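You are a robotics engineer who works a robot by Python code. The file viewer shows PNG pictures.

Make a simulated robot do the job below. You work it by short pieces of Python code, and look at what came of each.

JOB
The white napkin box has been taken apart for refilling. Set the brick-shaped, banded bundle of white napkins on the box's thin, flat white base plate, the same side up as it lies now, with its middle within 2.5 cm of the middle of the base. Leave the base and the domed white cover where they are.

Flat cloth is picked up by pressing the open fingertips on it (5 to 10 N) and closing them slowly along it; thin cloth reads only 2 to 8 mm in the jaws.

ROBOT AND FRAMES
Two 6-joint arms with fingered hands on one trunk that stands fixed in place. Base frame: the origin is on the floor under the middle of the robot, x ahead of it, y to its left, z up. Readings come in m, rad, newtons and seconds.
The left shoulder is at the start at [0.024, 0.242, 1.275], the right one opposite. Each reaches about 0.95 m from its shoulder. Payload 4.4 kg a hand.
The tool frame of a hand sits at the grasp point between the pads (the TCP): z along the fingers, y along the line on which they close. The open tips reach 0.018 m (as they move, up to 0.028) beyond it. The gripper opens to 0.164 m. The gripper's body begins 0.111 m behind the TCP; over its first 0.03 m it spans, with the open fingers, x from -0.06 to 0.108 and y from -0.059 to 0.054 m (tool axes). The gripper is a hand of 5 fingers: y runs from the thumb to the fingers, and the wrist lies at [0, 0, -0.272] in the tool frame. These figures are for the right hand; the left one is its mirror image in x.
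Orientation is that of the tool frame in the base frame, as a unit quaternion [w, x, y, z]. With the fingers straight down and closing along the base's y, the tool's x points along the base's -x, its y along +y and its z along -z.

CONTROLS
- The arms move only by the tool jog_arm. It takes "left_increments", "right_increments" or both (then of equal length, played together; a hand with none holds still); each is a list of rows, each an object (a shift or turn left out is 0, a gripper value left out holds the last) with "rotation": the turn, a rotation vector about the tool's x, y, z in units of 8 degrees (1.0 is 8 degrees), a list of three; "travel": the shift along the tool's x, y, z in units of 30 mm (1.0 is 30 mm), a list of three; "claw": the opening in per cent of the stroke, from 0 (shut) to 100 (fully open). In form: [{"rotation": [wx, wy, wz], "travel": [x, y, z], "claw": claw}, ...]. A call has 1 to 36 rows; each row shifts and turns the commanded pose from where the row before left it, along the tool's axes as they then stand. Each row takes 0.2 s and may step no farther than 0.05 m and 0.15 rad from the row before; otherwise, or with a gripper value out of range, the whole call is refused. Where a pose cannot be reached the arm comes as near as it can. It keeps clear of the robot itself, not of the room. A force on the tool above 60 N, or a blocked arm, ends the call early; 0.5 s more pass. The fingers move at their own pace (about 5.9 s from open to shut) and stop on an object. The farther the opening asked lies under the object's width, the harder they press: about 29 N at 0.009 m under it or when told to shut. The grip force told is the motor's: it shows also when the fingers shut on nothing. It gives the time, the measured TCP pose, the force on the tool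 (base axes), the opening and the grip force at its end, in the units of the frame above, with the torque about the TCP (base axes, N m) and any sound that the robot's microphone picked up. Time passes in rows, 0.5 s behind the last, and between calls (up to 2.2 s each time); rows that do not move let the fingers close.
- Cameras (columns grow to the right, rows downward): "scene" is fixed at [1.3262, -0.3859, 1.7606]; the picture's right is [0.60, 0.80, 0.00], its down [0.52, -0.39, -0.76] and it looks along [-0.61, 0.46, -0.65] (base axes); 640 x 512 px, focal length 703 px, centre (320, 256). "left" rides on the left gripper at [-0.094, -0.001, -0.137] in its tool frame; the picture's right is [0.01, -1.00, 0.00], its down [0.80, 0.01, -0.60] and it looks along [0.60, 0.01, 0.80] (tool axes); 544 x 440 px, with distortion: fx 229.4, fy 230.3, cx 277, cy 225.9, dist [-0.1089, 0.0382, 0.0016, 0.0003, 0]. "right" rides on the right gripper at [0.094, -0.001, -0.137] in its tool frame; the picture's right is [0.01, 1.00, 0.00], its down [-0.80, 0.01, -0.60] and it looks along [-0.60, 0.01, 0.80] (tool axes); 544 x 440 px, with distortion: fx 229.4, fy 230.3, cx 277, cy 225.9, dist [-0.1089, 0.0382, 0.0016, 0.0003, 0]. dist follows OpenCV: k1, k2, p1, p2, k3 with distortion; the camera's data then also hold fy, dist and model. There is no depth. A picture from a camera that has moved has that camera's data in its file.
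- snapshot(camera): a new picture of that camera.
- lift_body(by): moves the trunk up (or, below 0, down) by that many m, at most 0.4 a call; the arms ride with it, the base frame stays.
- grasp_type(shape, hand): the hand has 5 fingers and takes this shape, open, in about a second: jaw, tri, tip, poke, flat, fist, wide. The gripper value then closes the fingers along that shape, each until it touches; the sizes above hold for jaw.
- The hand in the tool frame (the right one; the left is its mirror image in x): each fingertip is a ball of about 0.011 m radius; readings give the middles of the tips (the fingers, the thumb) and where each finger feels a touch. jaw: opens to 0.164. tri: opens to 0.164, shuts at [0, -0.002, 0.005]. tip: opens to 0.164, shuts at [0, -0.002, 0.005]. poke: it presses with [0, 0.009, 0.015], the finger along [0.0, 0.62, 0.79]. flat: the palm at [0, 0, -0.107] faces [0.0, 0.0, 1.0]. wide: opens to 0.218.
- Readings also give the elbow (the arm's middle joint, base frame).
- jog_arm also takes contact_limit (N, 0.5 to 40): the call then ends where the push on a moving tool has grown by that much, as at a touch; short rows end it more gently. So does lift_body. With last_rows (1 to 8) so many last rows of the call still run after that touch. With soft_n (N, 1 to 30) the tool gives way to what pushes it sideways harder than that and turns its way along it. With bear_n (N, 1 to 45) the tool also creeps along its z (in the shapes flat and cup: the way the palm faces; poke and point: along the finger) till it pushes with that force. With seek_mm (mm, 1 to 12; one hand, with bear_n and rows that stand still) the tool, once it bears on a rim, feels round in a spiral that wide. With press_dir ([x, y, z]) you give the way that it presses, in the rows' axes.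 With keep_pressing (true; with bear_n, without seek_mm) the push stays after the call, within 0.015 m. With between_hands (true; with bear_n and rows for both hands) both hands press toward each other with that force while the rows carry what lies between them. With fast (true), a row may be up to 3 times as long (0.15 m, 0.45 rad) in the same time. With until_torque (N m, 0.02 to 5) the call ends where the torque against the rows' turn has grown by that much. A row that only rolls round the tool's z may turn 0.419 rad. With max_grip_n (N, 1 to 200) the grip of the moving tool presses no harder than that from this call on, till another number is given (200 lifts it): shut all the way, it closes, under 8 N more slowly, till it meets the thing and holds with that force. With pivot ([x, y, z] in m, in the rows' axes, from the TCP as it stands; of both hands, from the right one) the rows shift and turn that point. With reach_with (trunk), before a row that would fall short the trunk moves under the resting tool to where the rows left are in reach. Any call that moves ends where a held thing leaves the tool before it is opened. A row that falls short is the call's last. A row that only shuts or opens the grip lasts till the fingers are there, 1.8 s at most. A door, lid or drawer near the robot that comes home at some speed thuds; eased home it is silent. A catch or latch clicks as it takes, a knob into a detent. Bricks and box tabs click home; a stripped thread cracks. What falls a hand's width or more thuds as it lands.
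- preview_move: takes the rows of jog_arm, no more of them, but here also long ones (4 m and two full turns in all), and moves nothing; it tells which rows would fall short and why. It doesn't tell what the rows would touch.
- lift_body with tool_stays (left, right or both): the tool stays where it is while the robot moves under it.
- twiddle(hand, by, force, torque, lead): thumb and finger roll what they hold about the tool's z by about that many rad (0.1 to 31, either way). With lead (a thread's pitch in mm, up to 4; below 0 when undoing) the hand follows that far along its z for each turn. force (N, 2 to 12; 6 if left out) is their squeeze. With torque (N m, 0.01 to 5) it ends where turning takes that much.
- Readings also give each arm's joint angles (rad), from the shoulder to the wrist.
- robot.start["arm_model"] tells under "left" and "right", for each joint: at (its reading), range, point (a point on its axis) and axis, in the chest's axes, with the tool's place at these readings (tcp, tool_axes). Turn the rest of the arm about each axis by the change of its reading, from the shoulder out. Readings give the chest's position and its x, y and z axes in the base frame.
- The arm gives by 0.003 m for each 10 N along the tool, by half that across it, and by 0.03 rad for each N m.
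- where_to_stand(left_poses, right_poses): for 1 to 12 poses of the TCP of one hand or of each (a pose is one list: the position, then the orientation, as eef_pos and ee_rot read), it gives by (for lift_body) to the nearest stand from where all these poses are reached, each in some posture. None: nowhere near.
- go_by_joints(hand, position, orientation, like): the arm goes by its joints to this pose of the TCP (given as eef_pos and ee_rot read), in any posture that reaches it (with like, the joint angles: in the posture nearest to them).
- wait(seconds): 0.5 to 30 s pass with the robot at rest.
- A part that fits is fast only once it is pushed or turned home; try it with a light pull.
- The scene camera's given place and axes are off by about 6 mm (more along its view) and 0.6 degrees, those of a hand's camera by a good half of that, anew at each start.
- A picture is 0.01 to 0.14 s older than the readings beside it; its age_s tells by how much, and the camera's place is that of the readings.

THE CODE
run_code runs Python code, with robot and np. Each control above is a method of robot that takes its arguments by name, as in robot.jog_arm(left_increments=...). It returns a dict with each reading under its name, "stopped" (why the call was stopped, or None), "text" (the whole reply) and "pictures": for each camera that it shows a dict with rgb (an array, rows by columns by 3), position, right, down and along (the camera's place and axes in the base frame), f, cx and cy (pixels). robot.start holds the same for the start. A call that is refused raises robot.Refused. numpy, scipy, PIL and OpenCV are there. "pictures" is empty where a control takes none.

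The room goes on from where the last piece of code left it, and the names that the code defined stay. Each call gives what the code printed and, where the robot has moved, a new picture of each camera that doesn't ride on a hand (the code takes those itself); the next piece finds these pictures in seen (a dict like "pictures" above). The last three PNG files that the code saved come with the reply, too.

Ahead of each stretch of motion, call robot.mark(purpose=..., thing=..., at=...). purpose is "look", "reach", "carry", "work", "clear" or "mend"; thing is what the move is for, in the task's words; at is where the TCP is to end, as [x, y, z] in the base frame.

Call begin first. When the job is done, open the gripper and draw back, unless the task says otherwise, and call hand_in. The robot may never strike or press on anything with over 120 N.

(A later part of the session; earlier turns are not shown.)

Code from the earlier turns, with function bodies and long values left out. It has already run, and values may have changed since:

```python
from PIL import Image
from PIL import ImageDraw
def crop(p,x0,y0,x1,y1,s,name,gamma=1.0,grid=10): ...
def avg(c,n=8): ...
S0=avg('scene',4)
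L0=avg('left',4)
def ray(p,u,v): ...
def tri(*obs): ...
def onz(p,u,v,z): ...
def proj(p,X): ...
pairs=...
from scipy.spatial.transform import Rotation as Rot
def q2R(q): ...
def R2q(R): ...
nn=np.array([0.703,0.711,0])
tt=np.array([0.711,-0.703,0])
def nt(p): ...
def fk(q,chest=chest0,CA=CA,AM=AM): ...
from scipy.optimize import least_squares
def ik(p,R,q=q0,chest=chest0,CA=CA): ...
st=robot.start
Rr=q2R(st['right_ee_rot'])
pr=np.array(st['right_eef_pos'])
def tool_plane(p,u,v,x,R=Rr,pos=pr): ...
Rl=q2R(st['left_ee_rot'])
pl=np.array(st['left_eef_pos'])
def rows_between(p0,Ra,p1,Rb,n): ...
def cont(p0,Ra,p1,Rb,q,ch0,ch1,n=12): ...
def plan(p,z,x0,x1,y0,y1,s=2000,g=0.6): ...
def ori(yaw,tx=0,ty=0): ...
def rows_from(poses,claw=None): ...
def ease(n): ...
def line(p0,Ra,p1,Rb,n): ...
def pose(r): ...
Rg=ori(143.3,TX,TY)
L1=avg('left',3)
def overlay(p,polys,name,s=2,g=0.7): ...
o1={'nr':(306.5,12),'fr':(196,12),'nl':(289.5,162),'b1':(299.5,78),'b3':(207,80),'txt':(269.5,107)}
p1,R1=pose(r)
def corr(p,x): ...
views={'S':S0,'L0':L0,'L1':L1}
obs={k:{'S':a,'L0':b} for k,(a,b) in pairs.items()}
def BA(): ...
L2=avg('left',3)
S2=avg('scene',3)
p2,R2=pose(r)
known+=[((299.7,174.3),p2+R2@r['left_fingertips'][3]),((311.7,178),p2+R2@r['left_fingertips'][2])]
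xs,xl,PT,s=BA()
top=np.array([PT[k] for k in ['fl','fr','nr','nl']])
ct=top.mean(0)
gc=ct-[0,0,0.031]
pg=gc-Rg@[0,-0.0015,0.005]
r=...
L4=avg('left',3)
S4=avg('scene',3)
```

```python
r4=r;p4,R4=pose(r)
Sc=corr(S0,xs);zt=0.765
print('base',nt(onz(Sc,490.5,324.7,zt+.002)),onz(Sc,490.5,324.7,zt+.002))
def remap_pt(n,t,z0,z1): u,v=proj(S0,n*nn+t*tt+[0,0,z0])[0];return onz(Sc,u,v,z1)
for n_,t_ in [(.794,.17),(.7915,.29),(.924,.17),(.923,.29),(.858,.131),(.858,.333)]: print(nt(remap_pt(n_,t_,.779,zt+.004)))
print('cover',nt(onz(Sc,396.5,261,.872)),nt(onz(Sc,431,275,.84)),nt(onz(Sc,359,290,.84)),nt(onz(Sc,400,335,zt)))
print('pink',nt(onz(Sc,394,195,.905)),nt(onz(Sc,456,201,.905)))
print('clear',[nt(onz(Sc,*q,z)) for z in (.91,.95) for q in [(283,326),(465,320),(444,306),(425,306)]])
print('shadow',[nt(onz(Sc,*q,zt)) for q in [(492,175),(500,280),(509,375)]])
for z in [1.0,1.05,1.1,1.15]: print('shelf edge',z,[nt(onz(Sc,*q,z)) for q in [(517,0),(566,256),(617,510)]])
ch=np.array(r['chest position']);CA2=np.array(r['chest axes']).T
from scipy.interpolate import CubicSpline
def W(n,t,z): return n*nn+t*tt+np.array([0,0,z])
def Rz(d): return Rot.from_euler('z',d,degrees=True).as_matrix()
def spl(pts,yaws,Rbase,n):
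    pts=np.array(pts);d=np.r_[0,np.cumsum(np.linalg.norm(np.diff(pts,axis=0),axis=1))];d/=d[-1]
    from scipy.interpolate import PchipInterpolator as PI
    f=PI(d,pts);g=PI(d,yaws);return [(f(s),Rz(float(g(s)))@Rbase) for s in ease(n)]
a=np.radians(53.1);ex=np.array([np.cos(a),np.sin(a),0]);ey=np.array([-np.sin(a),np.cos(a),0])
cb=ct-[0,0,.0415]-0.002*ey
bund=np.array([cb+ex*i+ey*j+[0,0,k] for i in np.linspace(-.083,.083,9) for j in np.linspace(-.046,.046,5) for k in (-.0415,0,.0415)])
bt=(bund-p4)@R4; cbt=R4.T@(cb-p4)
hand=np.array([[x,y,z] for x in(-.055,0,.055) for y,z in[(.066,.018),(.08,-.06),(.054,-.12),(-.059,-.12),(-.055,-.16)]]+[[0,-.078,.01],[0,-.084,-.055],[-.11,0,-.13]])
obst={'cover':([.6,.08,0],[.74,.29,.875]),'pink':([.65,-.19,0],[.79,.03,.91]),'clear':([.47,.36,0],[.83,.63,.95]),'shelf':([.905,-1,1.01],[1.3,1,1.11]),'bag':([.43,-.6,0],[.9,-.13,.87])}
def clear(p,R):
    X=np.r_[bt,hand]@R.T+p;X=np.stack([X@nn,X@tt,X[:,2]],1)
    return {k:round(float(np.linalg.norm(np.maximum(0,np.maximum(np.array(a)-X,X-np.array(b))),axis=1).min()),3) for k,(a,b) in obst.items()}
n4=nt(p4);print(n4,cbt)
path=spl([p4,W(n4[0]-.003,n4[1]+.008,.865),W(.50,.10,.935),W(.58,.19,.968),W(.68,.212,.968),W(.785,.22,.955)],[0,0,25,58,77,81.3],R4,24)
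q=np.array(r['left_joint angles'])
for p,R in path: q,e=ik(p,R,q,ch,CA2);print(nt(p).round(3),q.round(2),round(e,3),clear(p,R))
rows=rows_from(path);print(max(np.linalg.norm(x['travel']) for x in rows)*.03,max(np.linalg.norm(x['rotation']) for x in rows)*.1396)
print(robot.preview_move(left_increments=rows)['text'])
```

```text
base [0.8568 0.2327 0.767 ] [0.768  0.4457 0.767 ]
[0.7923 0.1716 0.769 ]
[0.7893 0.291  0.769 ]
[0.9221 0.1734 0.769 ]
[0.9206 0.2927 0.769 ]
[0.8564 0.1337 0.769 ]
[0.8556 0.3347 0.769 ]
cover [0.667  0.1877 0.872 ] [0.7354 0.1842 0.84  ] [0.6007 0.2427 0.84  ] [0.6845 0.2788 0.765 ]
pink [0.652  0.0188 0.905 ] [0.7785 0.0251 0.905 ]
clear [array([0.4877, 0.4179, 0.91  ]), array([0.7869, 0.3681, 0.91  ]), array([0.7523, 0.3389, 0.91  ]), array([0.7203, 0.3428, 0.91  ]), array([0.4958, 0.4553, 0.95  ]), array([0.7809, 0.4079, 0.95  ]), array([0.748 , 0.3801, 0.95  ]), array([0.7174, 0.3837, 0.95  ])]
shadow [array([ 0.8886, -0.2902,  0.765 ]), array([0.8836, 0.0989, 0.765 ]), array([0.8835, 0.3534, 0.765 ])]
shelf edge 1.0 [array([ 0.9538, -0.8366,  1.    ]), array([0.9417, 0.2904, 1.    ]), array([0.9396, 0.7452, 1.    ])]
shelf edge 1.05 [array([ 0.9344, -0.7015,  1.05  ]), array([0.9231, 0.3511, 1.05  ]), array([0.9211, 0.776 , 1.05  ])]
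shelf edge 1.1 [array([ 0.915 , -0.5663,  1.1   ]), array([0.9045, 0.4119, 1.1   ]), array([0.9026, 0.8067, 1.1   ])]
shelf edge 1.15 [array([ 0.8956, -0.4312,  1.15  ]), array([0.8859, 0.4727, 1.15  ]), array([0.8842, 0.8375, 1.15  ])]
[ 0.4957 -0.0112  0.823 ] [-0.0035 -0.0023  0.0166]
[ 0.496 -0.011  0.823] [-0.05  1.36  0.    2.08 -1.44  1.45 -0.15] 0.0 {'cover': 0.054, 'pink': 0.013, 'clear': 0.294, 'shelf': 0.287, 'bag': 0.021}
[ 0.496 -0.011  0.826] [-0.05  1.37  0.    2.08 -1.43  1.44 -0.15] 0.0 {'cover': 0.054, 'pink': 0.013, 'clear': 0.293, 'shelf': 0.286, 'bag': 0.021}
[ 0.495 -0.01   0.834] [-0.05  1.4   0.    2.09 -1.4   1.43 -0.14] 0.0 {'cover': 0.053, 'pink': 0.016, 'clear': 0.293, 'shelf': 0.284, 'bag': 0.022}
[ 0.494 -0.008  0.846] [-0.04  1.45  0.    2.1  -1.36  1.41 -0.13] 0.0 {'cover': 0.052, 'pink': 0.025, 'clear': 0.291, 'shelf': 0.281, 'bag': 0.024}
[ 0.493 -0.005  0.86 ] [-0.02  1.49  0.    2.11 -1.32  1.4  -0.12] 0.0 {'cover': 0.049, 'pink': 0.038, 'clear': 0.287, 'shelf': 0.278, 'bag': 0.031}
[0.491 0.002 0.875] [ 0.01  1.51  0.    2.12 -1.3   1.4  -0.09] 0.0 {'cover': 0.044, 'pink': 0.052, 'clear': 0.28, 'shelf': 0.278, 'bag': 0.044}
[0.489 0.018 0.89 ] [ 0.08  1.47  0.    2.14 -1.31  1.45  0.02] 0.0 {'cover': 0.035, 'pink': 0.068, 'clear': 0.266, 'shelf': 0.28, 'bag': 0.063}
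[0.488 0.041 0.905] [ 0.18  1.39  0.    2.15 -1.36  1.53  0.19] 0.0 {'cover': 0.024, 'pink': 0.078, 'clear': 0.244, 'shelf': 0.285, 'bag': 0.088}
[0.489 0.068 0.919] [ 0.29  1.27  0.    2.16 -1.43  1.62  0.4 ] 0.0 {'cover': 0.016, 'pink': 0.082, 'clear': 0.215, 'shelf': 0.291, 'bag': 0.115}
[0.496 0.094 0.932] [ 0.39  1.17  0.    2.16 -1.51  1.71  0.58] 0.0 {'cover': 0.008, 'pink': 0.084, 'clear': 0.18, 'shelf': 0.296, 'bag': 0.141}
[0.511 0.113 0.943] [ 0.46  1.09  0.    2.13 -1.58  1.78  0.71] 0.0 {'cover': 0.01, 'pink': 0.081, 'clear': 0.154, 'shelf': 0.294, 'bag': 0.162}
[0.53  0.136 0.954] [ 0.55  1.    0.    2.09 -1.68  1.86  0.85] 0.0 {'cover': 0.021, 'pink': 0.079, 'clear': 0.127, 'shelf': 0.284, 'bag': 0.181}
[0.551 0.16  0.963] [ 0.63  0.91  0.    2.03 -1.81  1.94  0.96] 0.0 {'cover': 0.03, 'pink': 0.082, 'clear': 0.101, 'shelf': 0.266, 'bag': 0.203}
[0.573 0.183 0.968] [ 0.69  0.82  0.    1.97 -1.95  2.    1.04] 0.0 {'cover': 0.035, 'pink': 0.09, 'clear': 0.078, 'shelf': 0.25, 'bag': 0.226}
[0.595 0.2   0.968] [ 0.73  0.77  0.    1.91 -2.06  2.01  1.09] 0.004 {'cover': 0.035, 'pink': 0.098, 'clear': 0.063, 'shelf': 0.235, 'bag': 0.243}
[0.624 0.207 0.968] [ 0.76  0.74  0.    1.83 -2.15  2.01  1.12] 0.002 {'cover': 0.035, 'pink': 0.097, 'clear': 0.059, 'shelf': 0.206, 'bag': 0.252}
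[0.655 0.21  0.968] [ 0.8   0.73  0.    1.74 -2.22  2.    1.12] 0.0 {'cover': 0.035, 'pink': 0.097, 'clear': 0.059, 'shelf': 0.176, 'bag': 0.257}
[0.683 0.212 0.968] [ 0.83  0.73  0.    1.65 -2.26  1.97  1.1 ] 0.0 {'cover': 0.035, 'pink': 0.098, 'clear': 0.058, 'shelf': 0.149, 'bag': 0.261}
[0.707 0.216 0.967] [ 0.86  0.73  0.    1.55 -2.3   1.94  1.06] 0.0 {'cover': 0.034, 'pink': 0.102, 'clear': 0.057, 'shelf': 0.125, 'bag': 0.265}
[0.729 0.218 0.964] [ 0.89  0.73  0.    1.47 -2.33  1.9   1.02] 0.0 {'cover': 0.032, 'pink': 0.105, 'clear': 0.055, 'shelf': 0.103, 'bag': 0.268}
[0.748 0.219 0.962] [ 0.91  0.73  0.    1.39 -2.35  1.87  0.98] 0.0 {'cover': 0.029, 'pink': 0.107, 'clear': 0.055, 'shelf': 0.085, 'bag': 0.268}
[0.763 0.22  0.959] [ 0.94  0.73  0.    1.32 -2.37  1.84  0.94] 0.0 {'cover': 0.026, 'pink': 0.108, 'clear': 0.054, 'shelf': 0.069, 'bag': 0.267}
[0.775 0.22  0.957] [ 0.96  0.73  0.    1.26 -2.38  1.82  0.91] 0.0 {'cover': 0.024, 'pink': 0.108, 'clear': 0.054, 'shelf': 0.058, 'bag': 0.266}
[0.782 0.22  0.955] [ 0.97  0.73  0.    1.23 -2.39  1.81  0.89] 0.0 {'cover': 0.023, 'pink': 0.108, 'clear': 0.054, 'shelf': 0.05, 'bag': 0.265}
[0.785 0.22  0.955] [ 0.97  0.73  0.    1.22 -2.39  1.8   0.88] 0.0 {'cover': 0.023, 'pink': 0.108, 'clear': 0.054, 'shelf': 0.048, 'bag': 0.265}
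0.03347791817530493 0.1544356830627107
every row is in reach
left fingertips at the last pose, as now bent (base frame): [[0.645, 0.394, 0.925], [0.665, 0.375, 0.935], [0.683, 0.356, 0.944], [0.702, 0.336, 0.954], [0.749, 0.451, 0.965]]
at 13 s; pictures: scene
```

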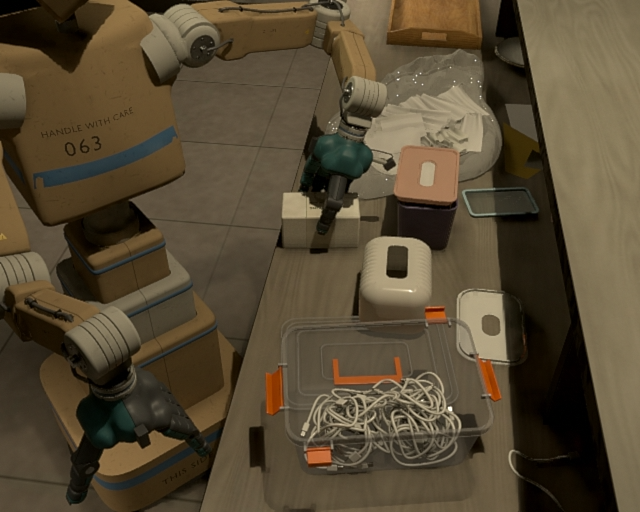

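```python
path=spl([p4,W(.491,-.002,.878),W(.495,.07,.947),W(.57,.16,.972),W(.68,.205,.970),W(.785,.22,.958)],[0,0,17,44,68,81.0],R4,25)
q=np.array(r['left_joint angles']);cs=[];es=[]
for p,R in path: q,e=ik(p,R,q,ch,CA2);cs.append(clear(p,R));es.append(e);print(nt(p).round(3),q.round(2),round(e,3),cs[-1])
rows=rows_from(path);mr=max(np.linalg.norm(x['rotation']) for x in rows)*.1396;print(mr)
pv=robot.preview_move(left_increments=rows)['text'];print(pv)
base_c=W(.8565,.2335,.767);Rp=Rz(80.8)@R4;pp=base_c+[0,0,.0415]-Rp@cbt;print(pp,nt(pp))
if mr<.15 and min(c['cover'] for c in cs)>=.024 and max(es)<.003 and pv.startswith('every'):
    robot.mark(purpose="carry",thing="banded bundle of white napkins",at=list(map(float,pp)))
    r=robot.jog_arm(left_increments=rows);print(r['text'])
    L5=avg('left',4);S5=avg('scene',4);p5,R5=pose(r)
    topt=np.array([cb+ex*i+ey*j+[0,0,.0415] for i,j in [(-.083,.046),(.083,.046),(.083,-.046),(-.083,-.046)]]);bott=(topt-[0,0,.083]-p4)@R4;topt=(topt-p4)@R4
    bo=np.array([W(.8565+j-.016*i,.2335+i,.769) for i,j in [(-.1,-.065),(.1,-.065),(.1,.065),(-.1,.065)]])
    overlay(corr(L5,xl),[(topt@R5.T+p5,'red'),(bott@R5.T+p5,'blue'),(bo,'green')],'a.png')
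    overlay(corr(S5,xs),[(topt@R5.T+p5,'red'),(bott@R5.T+p5,'blue'),(bo,'green')],'b.png')
```

```text
[ 0.496 -0.011  0.823] [-0.05  1.36  0.    2.08 -1.44  1.45 -0.15] 0.0 {'cover': 0.054, 'pink': 0.013, 'clear': 0.294, 'shelf': 0.287, 'bag': 0.021}
[ 0.496 -0.011  0.826] [-0.05  1.37  0.    2.08 -1.43  1.44 -0.15] 0.0 {'cover': 0.054, 'pink': 0.013, 'clear': 0.294, 'shelf': 0.286, 'bag': 0.021}
[ 0.495 -0.011  0.833] [-0.05  1.4   0.    2.09 -1.41  1.43 -0.15] 0.0 {'cover': 0.054, 'pink': 0.015, 'clear': 0.293, 'shelf': 0.284, 'bag': 0.022}
[ 0.494 -0.009  0.844] [-0.04  1.45  0.    2.1  -1.37  1.4  -0.14] 0.0 {'cover': 0.053, 'pink': 0.023, 'clear': 0.292, 'shelf': 0.281, 'bag': 0.023}
[ 0.493 -0.007  0.859] [-0.04  1.5   0.    2.11 -1.32  1.38 -0.13] 0.0 {'cover': 0.051, 'pink': 0.037, 'clear': 0.289, 'shelf': 0.279, 'bag': 0.028}
[ 0.491 -0.003  0.875] [-0.02  1.55  0.    2.12 -1.27  1.36 -0.12] 0.0 {'cover': 0.048, 'pink': 0.052, 'clear': 0.285, 'shelf': 0.277, 'bag': 0.04}
[0.489 0.005 0.892] [ 0.02  1.58  0.    2.13 -1.23  1.37 -0.08] 0.0 {'cover': 0.043, 'pink': 0.069, 'clear': 0.278, 'shelf': 0.277, 'bag': 0.058}
[0.487 0.021 0.911] [ 0.1   1.55  0.    2.14 -1.24  1.42  0.04] 0.0 {'cover': 0.034, 'pink': 0.077, 'clear': 0.262, 'shelf': 0.281, 'bag': 0.081}
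[0.487 0.043 0.929] [ 0.22  1.46  0.    2.16 -1.28  1.5   0.22] 0.0 {'cover': 0.023, 'pink': 0.079, 'clear': 0.242, 'shelf': 0.286, 'bag': 0.103}
[0.492 0.065 0.944] [ 0.32  1.36  0.    2.15 -1.35  1.59  0.4 ] 0.0 {'cover': 0.017, 'pink': 0.078, 'clear': 0.217, 'shelf': 0.288, 'bag': 0.125}
[0.504 0.083 0.954] [ 0.4   1.27  0.    2.13 -1.41  1.67  0.53] 0.0 {'cover': 0.021, 'pink': 0.073, 'clear': 0.191, 'shelf': 0.285, 'bag': 0.141}
[0.521 0.106 0.962] [ 0.49  1.16  0.    2.08 -1.51  1.77  0.65] 0.0 {'cover': 0.029, 'pink': 0.068, 'clear': 0.163, 'shelf': 0.279, 'bag': 0.159}
[0.542 0.13  0.968] [ 0.57  1.05  0.    2.03 -1.62  1.86  0.76] 0.0 {'cover': 0.036, 'pink': 0.066, 'clear': 0.135, 'shelf': 0.268, 'bag': 0.18}
[0.563 0.153 0.972] [ 0.64  0.96  0.    1.97 -1.74  1.92  0.84] 0.0 {'cover': 0.039, 'pink': 0.069, 'clear': 0.109, 'shelf': 0.251, 'bag': 0.2}
[0.585 0.172 0.972] [ 0.69  0.88  0.    1.91 -1.86  1.96  0.89] 0.0 {'cover': 0.039, 'pink': 0.074, 'clear': 0.089, 'shelf': 0.233, 'bag': 0.217}
[0.611 0.185 0.972] [ 0.73  0.84  0.    1.83 -1.96  1.97  0.93] 0.0 {'cover': 0.039, 'pink': 0.075, 'clear': 0.076, 'shelf': 0.212, 'bag': 0.229}
[0.639 0.194 0.971] [ 0.77  0.81  0.    1.76 -2.05  1.97  0.95] 0.0 {'cover': 0.038, 'pink': 0.076, 'clear': 0.068, 'shelf': 0.189, 'bag': 0.238}
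[0.666 0.201 0.97 ] [ 0.8   0.79  0.    1.67 -2.12  1.96  0.95] 0.0 {'cover': 0.038, 'pink': 0.082, 'clear': 0.063, 'shelf': 0.164, 'bag': 0.246}
[0.69  0.208 0.97 ] [ 0.84  0.77  0.    1.59 -2.19  1.94  0.95] 0.0 {'cover': 0.037, 'pink': 0.09, 'clear': 0.058, 'shelf': 0.14, 'bag': 0.253}
[0.712 0.213 0.968] [ 0.87  0.75  0.    1.51 -2.25  1.92  0.94] 0.0 {'cover': 0.035, 'pink': 0.096, 'clear': 0.055, 'shelf': 0.118, 'bag': 0.259}
[0.733 0.216 0.966] [ 0.9   0.74  0.    1.43 -2.29  1.89  0.93] 0.0 {'cover': 0.033, 'pink': 0.101, 'clear': 0.054, 'shelf': 0.098, 'bag': 0.263}
[0.75  0.218 0.963] [ 0.92  0.74  0.    1.36 -2.33  1.87  0.92] 0.0 {'cover': 0.031, 'pink': 0.104, 'clear': 0.053, 'shelf': 0.081, 'bag': 0.266}
[0.765 0.219 0.961] [ 0.94  0.73  0.    1.3  -2.35  1.84  0.9 ] 0.0 {'cover': 0.028, 'pink': 0.106, 'clear': 0.053, 'shelf': 0.067, 'bag': 0.268}
[0.776 0.22  0.959] [ 0.96  0.73  0.    1.26 -2.37  1.82  0.89] 0.0 {'cover': 0.027, 'pink': 0.107, 'clear': 0.054, 'shelf': 0.057, 'bag': 0.267}
[0.782 0.22  0.958] [ 0.97  0.73  0.    1.22 -2.38  1.81  0.88] 0.0 {'cover': 0.026, 'pink': 0.108, 'clear': 0.054, 'shelf': 0.05, 'bag': 0.267}
[0.785 0.22  0.958] [ 0.98  0.73  0.    1.21 -2.39  1.8   0.88] 0.0 {'cover': 0.026, 'pink': 0.108, 'clear': 0.054, 'shelf': 0.048, 'bag': 0.267}
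0.12320689601865742
every row is in reach
left fingertips at the last pose, as now bent (base frame): [[0.646, 0.395, 0.928], [0.665, 0.375, 0.938], [0.683, 0.356, 0.947], [0.702, 0.336, 0.957], [0.75, 0.451, 0.968]]
[0.7629 0.4425 0.8246] [0.8509 0.2313 0.8246]
at 13 s; pictures: scene
```

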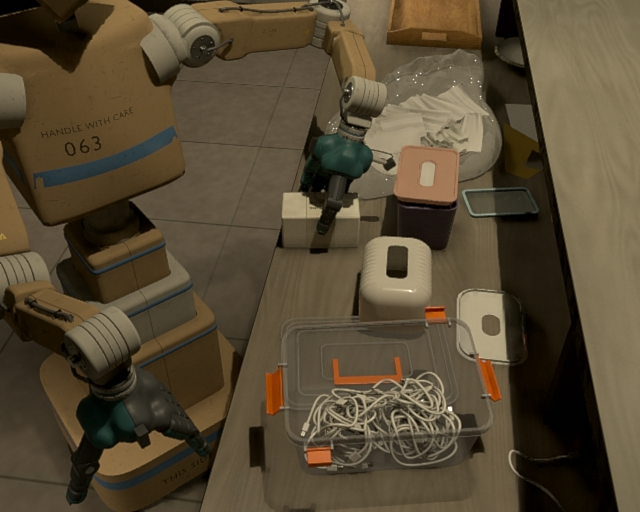

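```python
robot.mark(purpose="carry",thing="banded bundle of white napkins",at=list(map(float,pp)))
r=robot.jog_arm(left_increments=rows);print(r['text'])
L5=avg('left',4);S5=avg('scene',4);p5,R5=pose(r);r5=r
topt=np.array([cb+ex*i+ey*j+[0,0,.0415] for i,j in [(-.083,.046),(.083,.046),(.083,-.046),(-.083,-.046)]]);bott=(topt-[0,0,.083]-p4)@R4;topt=(topt-p4)@R4
bo=np.array([W(.8565+j-.016*i,.2335+i,.769) for i,j in [(-.1,-.065),(.1,-.065),(.1,.065),(-.1,.065)]])
overlay(corr(L5,xl),[(topt@R5.T+p5,'red'),(bott@R5.T+p5,'blue'),(bo,'green')],'a.png')
overlay(corr(S5,xs),[(topt@R5.T+p5,'red'),(bott@R5.T+p5,'blue'),(bo,'green')],'b.png')
print(nt(p5),Rot.from_matrix(R5@R4.T).as_rotvec(degrees=True))
```

```text
time_s: 18.2
left_eef_pos: [0.7074, 0.4072, 0.959]
left_ee_rot: [-0.024, 0.909, -0.37, 0.192]
left_wrist_force: [-0.4, -0.3, -1.9]
left_moment: [0.04, -0.02, 0.01]
left_grip_width: 0.0912
left_grasp_force: 14.2
left_shape: jaw
left_fingertips: [[-0.0424, 0.0533, 0.0077], [-0.0142, 0.0532, 0.0071], [0.0144, 0.0538, 0.0071], [0.0433, 0.0539, 0.0071], [0.0002, -0.064, 0.0031]]
left_touch: [[-0.0431, 0.0449, 0.0081], [-0.014, 0.0453, 0.0079], [0.0143, 0.0453, 0.0092], [0.043, 0.044, 0.0083], [0.0001, -0.0528, -0.0033]]
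left_joint angles: [0.948, 0.754, 0.0, 1.288, -2.356, 1.824, 0.913]
left_elbow: [0.3215, 0.4369, 1.0397]
right_eef_pos: [0.6614, -0.2412, 0.8181]
right_ee_rot: [-0.017, -0.001, 1.0, -0.001]
right_wrist_force: [-0.2, 0.4, 0.6]
right_moment: [0.0, -0.01, 0.01]
right_grip_width: 0.164
right_grasp_force: 0.0
right_shape: jaw
right_fingertips: [[0.0434, 0.0931, 0.0072], [0.0142, 0.0927, 0.0069], [-0.0139, 0.0926, 0.0068], [-0.0432, 0.0937, 0.007], [-0.0001, -0.0959, 0.0042]]
right_joint angles: [0.99, 0.286, 0.0, 1.1, 0.328, -2.037, -1.401]
right_elbow: [0.3534, -0.2861, 0.986]
left joints allow a turn about the tool's z of: [3.84, -2.094]
trunk travel left (down, up): [-0.407, 0.335]
chest position: [0.0239, 0.0004, 1.1542]
chest axes: [[0.9981, -0.0001, -0.061], [0.0, 1.0, -0.0016], [0.061, 0.0016, 0.9981]]
[0.7868 0.2167 0.959 ] [-0.1765 -0.2754 81.03  ]
at 18 s; pictures: scene, a.png, b.png
```

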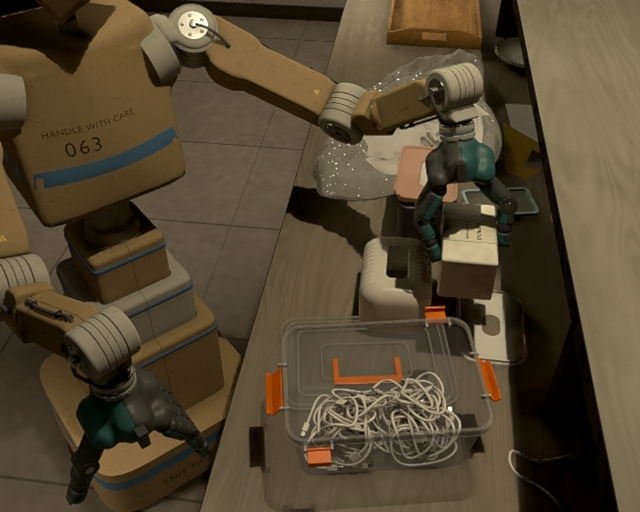

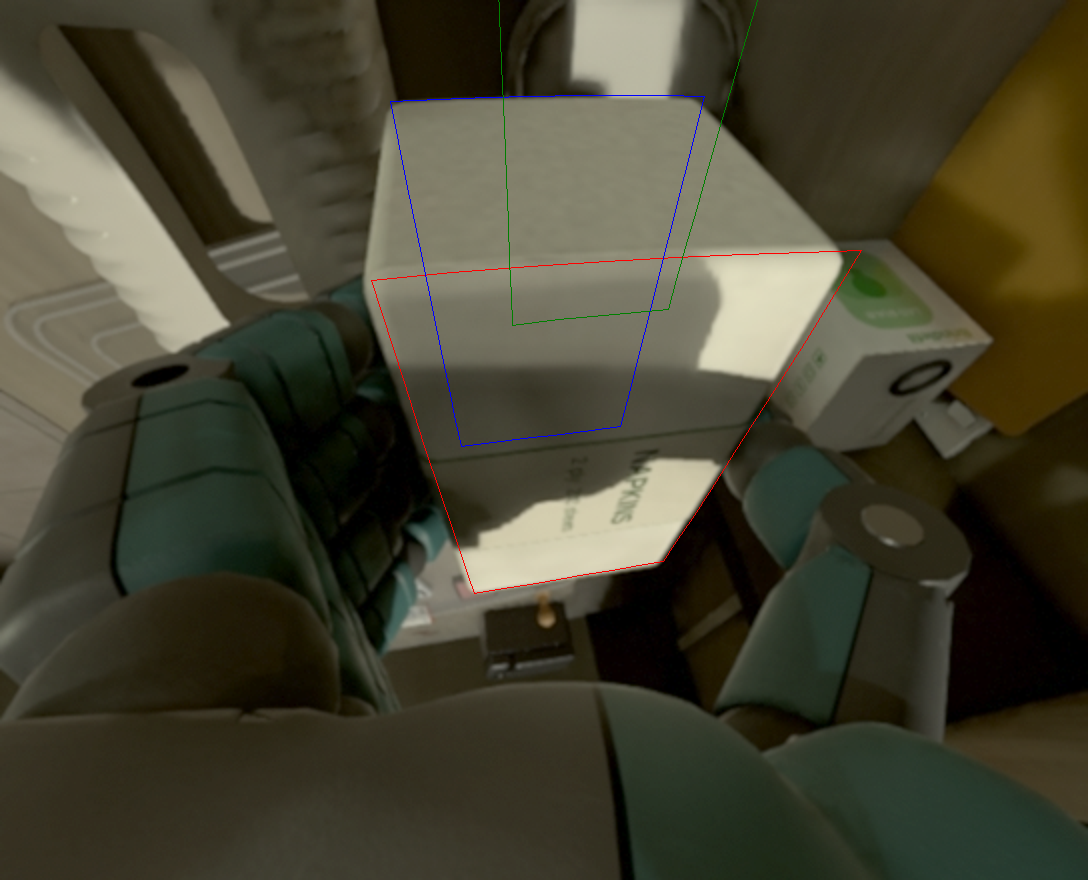

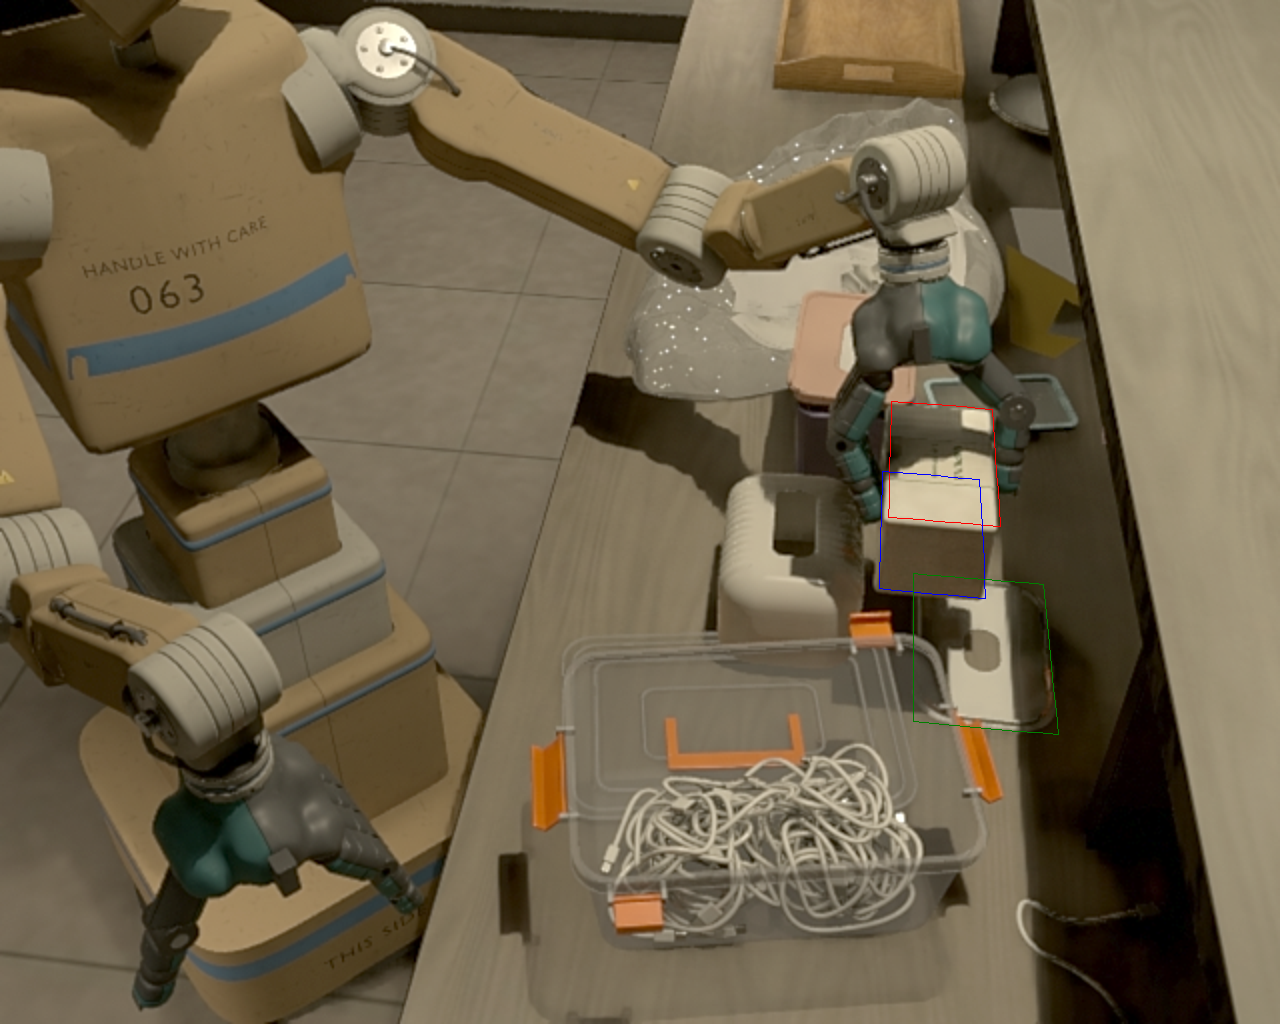

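```python
Lc=corr(L5,xl)
for q_ in [(444,120),(496,170),(430,178),(405,220),(440,223),(420,150),(392,200)]:
    print(q_,[nt(onz(Lc,*q_,z)).round(3) for z in (.765,.80,.83)])
crop(L5,330,60,544,440,3,'a.png',0.45,20)
crop(S5,420,180,620,460,4,'b.png',0.4,20)
cbt2=cbt+R4.T@(0.0015*ey)
pp=base_c+[0,0,.0415]-Rp@cbt2;n_=nt(pp);print(n_)
path=spl([p5,W(.818,.225,.938),W(.843,.230,.895),W(n_[0],n_[1],.842)],[0,0,0,0],Rp,12)
rv=Rot.from_matrix(R5.T@Rp).as_rotvec();path=[(p,R5@Rot.from_rotvec(rv*s).as_matrix()) for (p,_),s in zip(path,ease(12))]
ch=np.array(r['chest position']);CA2=np.array(r['chest axes']).T;q=np.array(r['left_joint angles'])
for p,R in path+[(pp,Rp)]: q,e=ik(p,R,q,ch,CA2);print(nt(p).round(3),q.round(2),round(e,3),clear(p,R),nt(fk(q,ch,CA2)[2][3]).round(2))
print(robot.preview_move(left_increments=rows_from(path+[(pp-[0,0,.006],Rp)]))['text'])
```

```text
(444, 120) [array([1.108, 0.283, 0.765]), array([1.066, 0.26 , 0.8  ]), array([1.03 , 0.239, 0.83 ])]
(496, 170) [array([1.361, 0.426, 0.765]), array([1.288, 0.385, 0.8  ]), array([1.225, 0.35 , 0.83 ])]
(430, 178) [array([1.174, 0.428, 0.765]), array([1.124, 0.386, 0.8  ]), array([1.081, 0.351, 0.83 ])]
(405, 220) [array([1.201, 0.597, 0.765]), array([1.148, 0.535, 0.8  ]), array([1.102, 0.482, 0.83 ])]
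(440, 223) [array([1.361, 0.651, 0.765]), array([1.288, 0.583, 0.8  ]), array([1.226, 0.524, 0.83 ])]
(420, 150) [array([1.097, 0.344, 0.765]), array([1.057, 0.313, 0.8  ]), array([1.022, 0.287, 0.83 ])]
(392, 200) [array([1.108, 0.492, 0.765]), array([1.066, 0.443, 0.8  ]), array([1.03, 0.4 , 0.83])]
[0.8524 0.2314 0.8246]
[0.787 0.217 0.959] [ 0.96  0.75  0.    1.24 -2.37  1.8   0.89] 0.0 {'cover': 0.027, 'pink': 0.105, 'clear': 0.057, 'shelf': 0.046, 'bag': 0.264} [ 0.53 -0.07  1.04]
[0.789 0.217 0.958] [ 0.96  0.75  0.    1.22 -2.37  1.8   0.88] 0.0 {'cover': 0.026, 'pink': 0.106, 'clear': 0.057, 'shelf': 0.043, 'bag': 0.264} [ 0.53 -0.07  1.04]
[0.796 0.219 0.954] [ 0.98  0.74  0.    1.18 -2.38  1.78  0.85] 0.0 {'cover': 0.026, 'pink': 0.108, 'clear': 0.055, 'shelf': 0.036, 'bag': 0.263} [ 0.54 -0.06  1.05]
[0.806 0.222 0.948] [ 1.    0.73  0.    1.12 -2.4   1.75  0.82] 0.0 {'cover': 0.027, 'pink': 0.11, 'clear': 0.052, 'shelf': 0.027, 'bag': 0.262} [ 0.54 -0.06  1.05]
[0.817 0.225 0.939] [ 1.01  0.72  0.    1.05 -2.42  1.71  0.78] 0.0 {'cover': 0.024, 'pink': 0.113, 'clear': 0.05, 'shelf': 0.017, 'bag': 0.258} [ 0.54 -0.05  1.05]
[0.827 0.227 0.927] [ 1.03  0.71  0.    0.98 -2.43  1.67  0.75] 0.0 {'cover': 0.027, 'pink': 0.114, 'clear': 0.048, 'shelf': 0.018, 'bag': 0.253} [ 0.53 -0.05  1.06]
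[0.836 0.229 0.911] [ 1.04  0.7   0.    0.91 -2.45  1.62  0.71] 0.0 {'cover': 0.036, 'pink': 0.103, 'clear': 0.047, 'shelf': 0.031, 'bag': 0.246} [ 0.53 -0.04  1.06]
[0.843 0.23  0.895] [ 1.05  0.69  0.    0.85 -2.46  1.58  0.68] 0.0 {'cover': 0.041, 'pink': 0.093, 'clear': 0.045, 'shelf': 0.026, 'bag': 0.24} [ 0.53 -0.04  1.06]
[0.847 0.231 0.879] [ 1.04  0.68  0.    0.81 -2.47  1.54  0.66] 0.0 {'cover': 0.033, 'pink': 0.084, 'clear': 0.045, 'shelf': 0.024, 'bag': 0.234} [ 0.53 -0.03  1.05]
[0.85  0.231 0.865] [ 1.04  0.67  0.    0.77 -2.47  1.5   0.64] 0.0 {'cover': 0.025, 'pink': 0.078, 'clear': 0.044, 'shelf': 0.021, 'bag': 0.229} [ 0.53 -0.03  1.05]
[0.852 0.231 0.853] [ 1.04  0.66  0.    0.74 -2.48  1.48  0.62] 0.0 {'cover': 0.024, 'pink': 0.074, 'clear': 0.044, 'shelf': 0.025, 'bag': 0.225} [ 0.53 -0.03  1.05]
[0.852 0.231 0.845] [ 1.04  0.65  0.    0.73 -2.48  1.46  0.62] 0.0 {'cover': 0.024, 'pink': 0.071, 'clear': 0.044, 'shelf': 0.029, 'bag': 0.223} [ 0.53 -0.03  1.05]
[0.852 0.231 0.842] [ 1.03  0.65  0.    0.72 -2.48  1.45  0.61] 0.0 {'cover': 0.024, 'pink': 0.071, 'clear': 0.044, 'shelf': 0.03, 'bag': 0.222} [ 0.53 -0.03  1.05]
[0.852 0.231 0.825] [ 1.02  0.64  0.    0.7  -2.48  1.42  0.6 ] 0.0 {'cover': 0.023, 'pink': 0.069, 'clear': 0.044, 'shelf': 0.031, 'bag': 0.218} [ 0.52 -0.03  1.04]
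every row is in reach
left fingertips at the last pose, as now bent (base frame): [[0.702, 0.431, 0.788], [0.721, 0.412, 0.798], [0.739, 0.393, 0.807], [0.758, 0.373, 0.816], [0.806, 0.487, 0.827]]
at 18 s; pictures: scene, a.png, b.png
```

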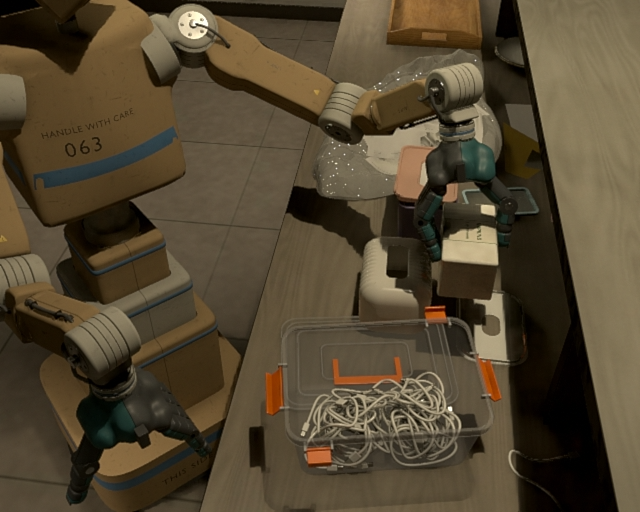

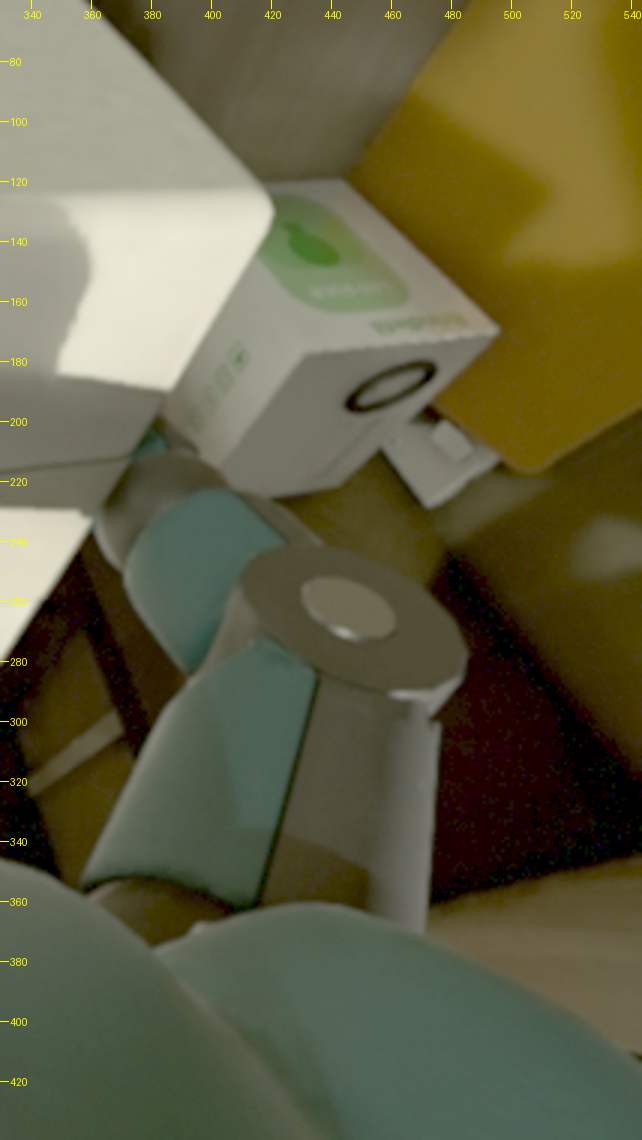

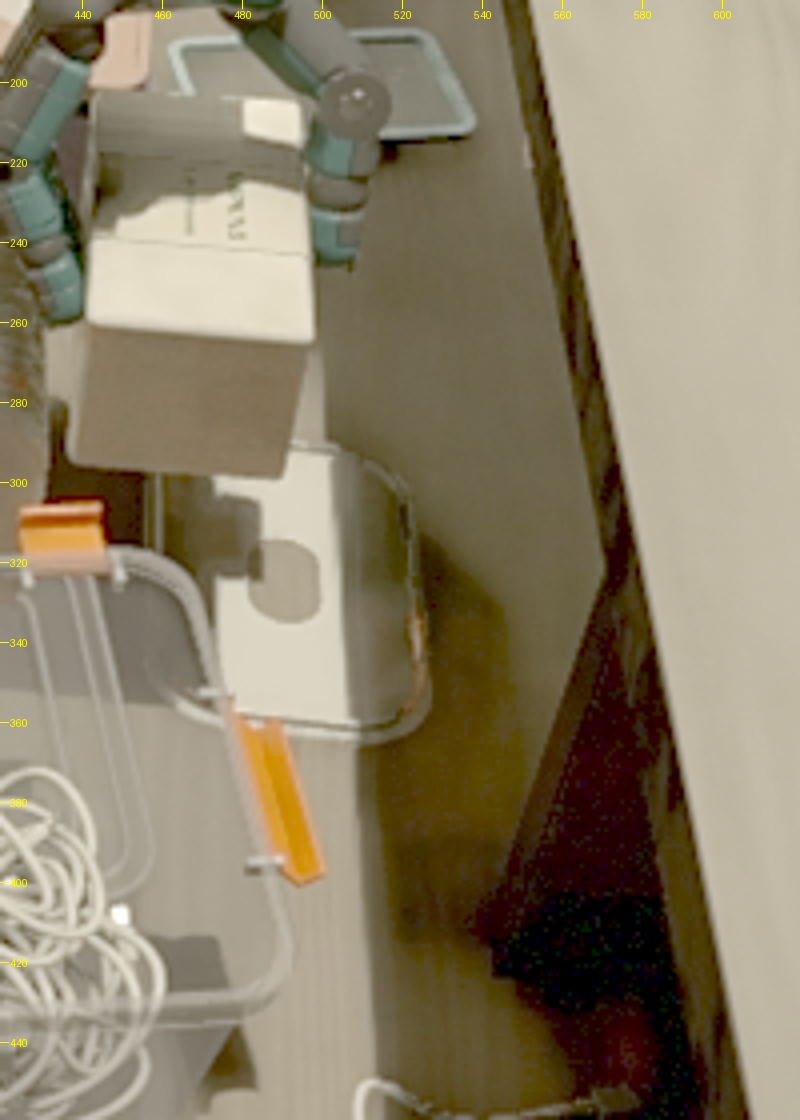

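```python
path=spl([p5,W(.815,.225,.933),W(.841,.230,.890),W(n_[0],n_[1],.842)],[0,0,0,0],Rp,12)
path=[(p,R5@Rot.from_rotvec(rv*s).as_matrix()) for (p,_),s in zip(path,ease(12))]
print({k:min(clear(p,R)[k] for p,R in path) for k in obst})
robot.mark(purpose="carry",thing="banded bundle of white napkins",at=list(map(float,pp)))
r=robot.jog_arm(left_increments=rows_from(path));print(r['text'])
L6=avg('left',4);S6=avg('scene',4);p6,R6=pose(r);r6=r
sh_=R4.T@(0.0015*ey);topt2=topt+sh_;bott2=bott+sh_
fp=bott2@R6.T+p6;print(nt(p6),[nt(x) for x in fp]);fp0=fp.copy();fp0[:,2]=.767
overlay(corr(L6,xl),[(fp,'blue'),(fp0,'cyan'),(bo,'green')],'a.png')
crop(S6,420,220,560,385,7,'b.png',0.55)
```

```text
{'cover': 0.018, 'pink': 0.071, 'clear': 0.044, 'shelf': 0.022, 'bag': 0.222}
time_s: 21.0
left_eef_pos: [0.763, 0.4432, 0.8427]
left_ee_rot: [-0.022, 0.909, -0.371, 0.19]
left_wrist_force: [0.7, -0.2, -0.3]
left_moment: [-0.02, 0.01, 0.04]
left_grip_width: 0.0912
left_grasp_force: 13.9
left_shape: jaw
left_fingertips: [[-0.0424, 0.0533, 0.0077], [-0.0142, 0.0532, 0.0071], [0.0144, 0.0538, 0.0071], [0.0433, 0.0539, 0.0071], [0.0002, -0.064, 0.0031]]
left_touch: [[-0.0433, 0.0444, 0.0088], [-0.0142, 0.045, 0.0079], [0.0144, 0.0451, 0.0097], [0.0434, 0.0444, 0.0087], [0.0006, -0.0537, -0.0031]]
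left_joint angles: [1.0, 0.66, 0.0, 0.82, -2.47, 1.492, 0.654]
left_elbow: [0.3398, 0.4023, 1.0372]
right_eef_pos: [0.6615, -0.2412, 0.8181]
right_ee_rot: [-0.017, -0.001, 1.0, -0.001]
right_wrist_force: [0.1, 0.5, 0.2]
right_moment: [-0.01, -0.01, 0.02]
right_grip_width: 0.164
right_grasp_force: 0.0
right_shape: jaw
right_fingertips: [[0.0434, 0.0931, 0.0072], [0.0142, 0.0927, 0.0069], [-0.0139, 0.0926, 0.0068], [-0.0432, 0.0937, 0.007], [-0.0001, -0.0959, 0.0042]]
right_joint angles: [0.988, 0.286, 0.0, 1.101, 0.328, -2.037, -1.4]
right_elbow: [0.3552, -0.284, 0.9833]
left joints allow a turn about the tool's z of: [3.491, -2.269]
trunk travel left (down, up): [-0.407, 0.335]
chest position: [0.0243, 0.0004, 1.1542]
chest axes: [[0.9981, -0.0001, -0.0613], [0.0, 1.0, -0.0015], [0.0613, 0.0015, 0.9981]]
[0.8515 0.2309 0.8427] [array([0.8074, 0.3149, 0.7852]), array([0.8113, 0.149 , 0.785 ]), array([0.9032, 0.1511, 0.785 ]), array([0.8994, 0.3171, 0.7851])]
at 21 s; pictures: scene, a.png, b.png
```

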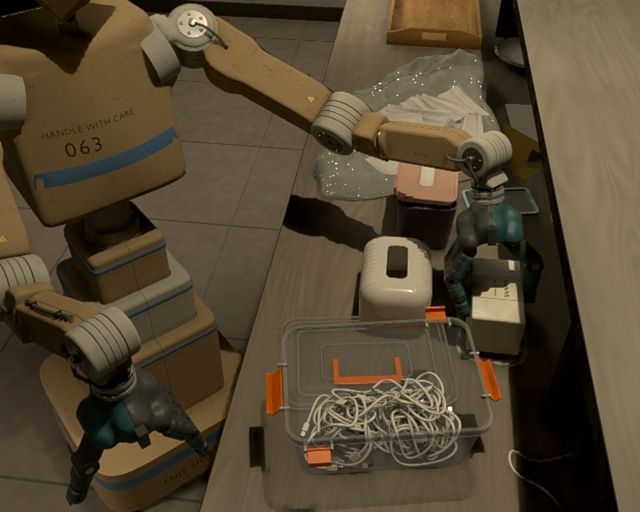

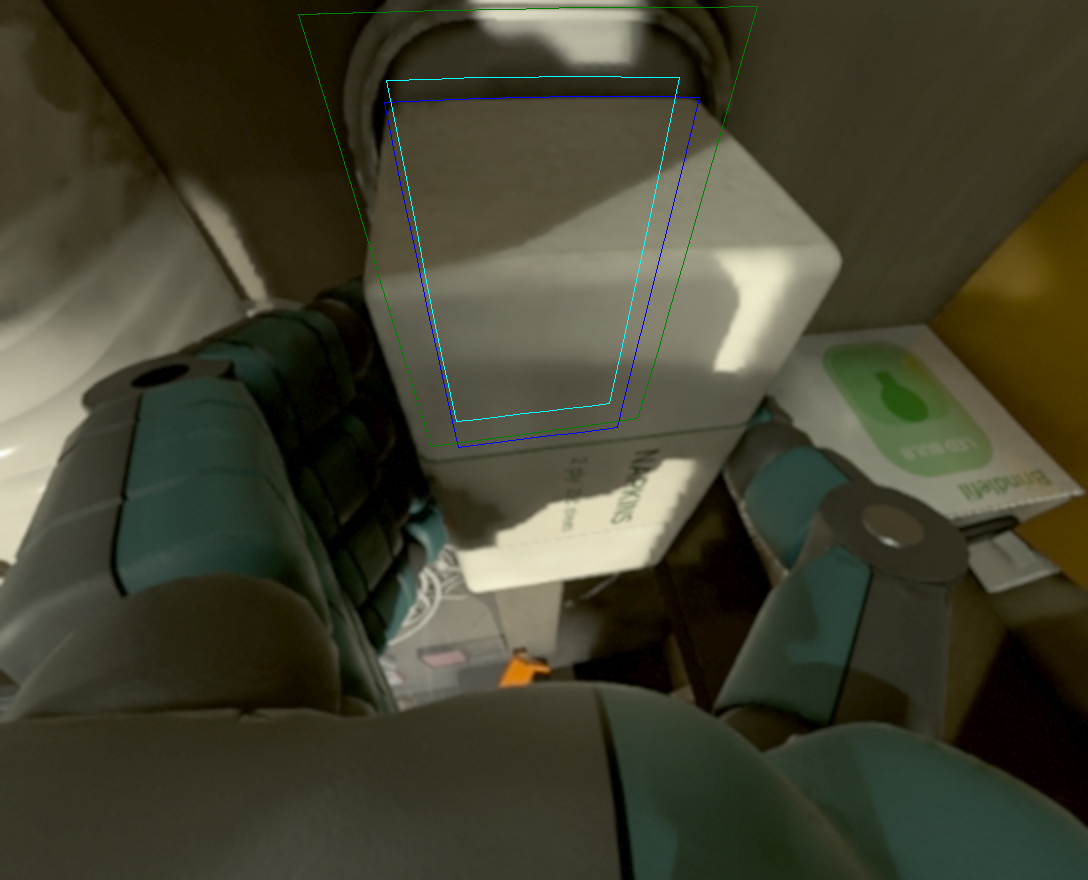

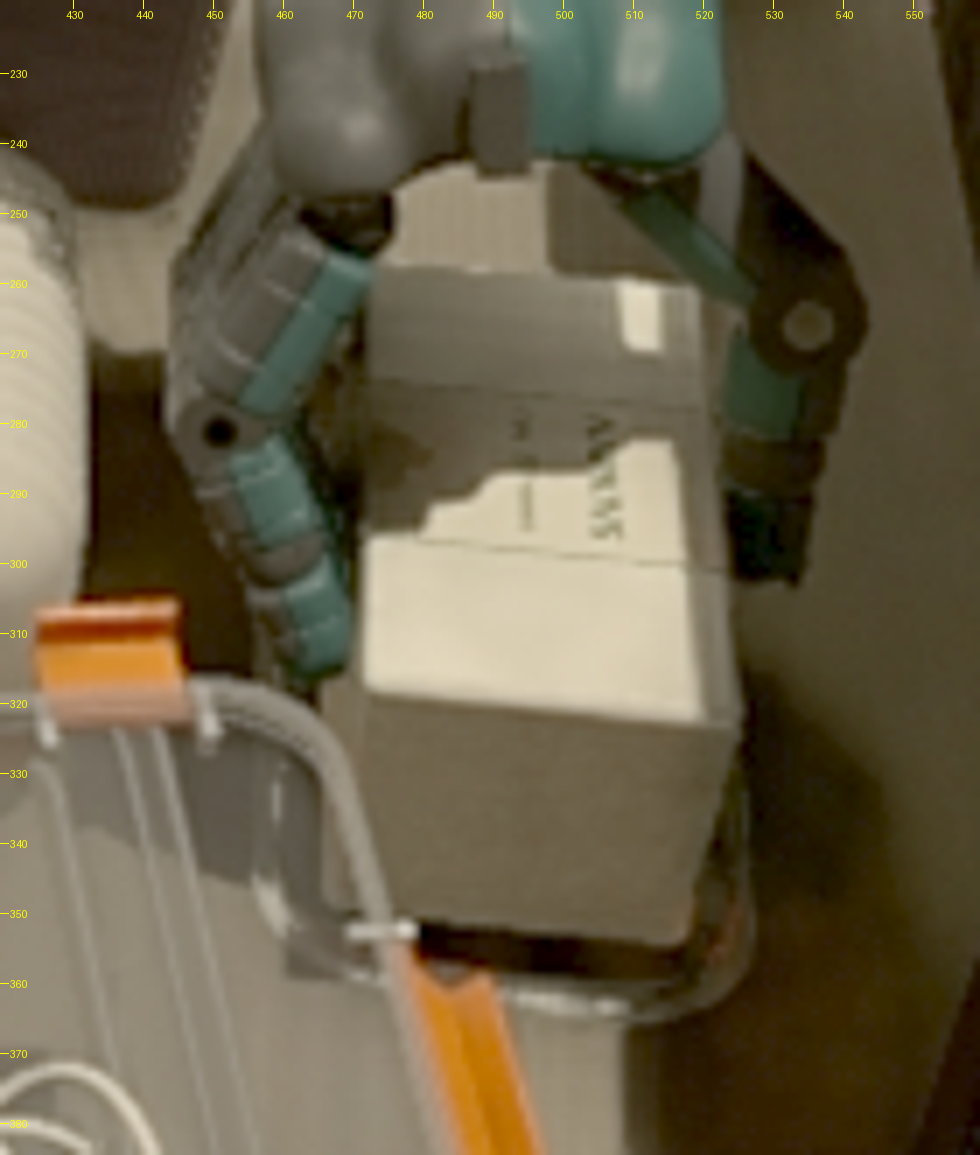

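```python
Lc=corr(L6,xl);Sc6=corr(S6,xs)
print('scene bundle bottom',[nt(onz(Sc6,*q_,.785)) for q_ in [(465.5,350.5),(517.5,354.7)]],'top',[nt(onz(Sc6,*q_,.868)) for q_ in [(471,318.7),(525.5,323.3),(472,257),(519.5,260.5)]])
print('proj',proj(Sc6,fp),proj(Sc6,topt2@R6.T+p6))
ims=[]
for p_ in (Lc,Sc):
    im=plan(p_,0.769,0.10,0.36,0.77,0.94,3600,0.5);d=ImageDraw.Draw(im);pts=[((nt(p)[1]-.10)*3600,(0.94-nt(p)[0])*3600) for p in fp];d.line(pts+pts[:1],fill='red');ims.append(np.array(im))
Image.fromarray(np.concatenate(ims,0)).save('a.png')
```

```text
scene bundle bottom [array([0.8044, 0.3219, 0.785 ]), array([0.8977, 0.3208, 0.785 ])] top [array([0.8037, 0.3219, 0.868 ]), array([0.8972, 0.3218, 0.868 ]), array([0.8111, 0.1542, 0.868 ]), array([0.9009, 0.1539, 0.868 ])]
proj [[467.0401 347.7614]
 [466.5855 286.5569]
 [513.2487 291.0403]
 [518.238  353.2077]] [[473.0677 315.985 ]
 [472.0448 255.2533]
 [520.6191 259.6603]
 [526.5754 321.3853]]
at 21 s; pictures: a.png
```

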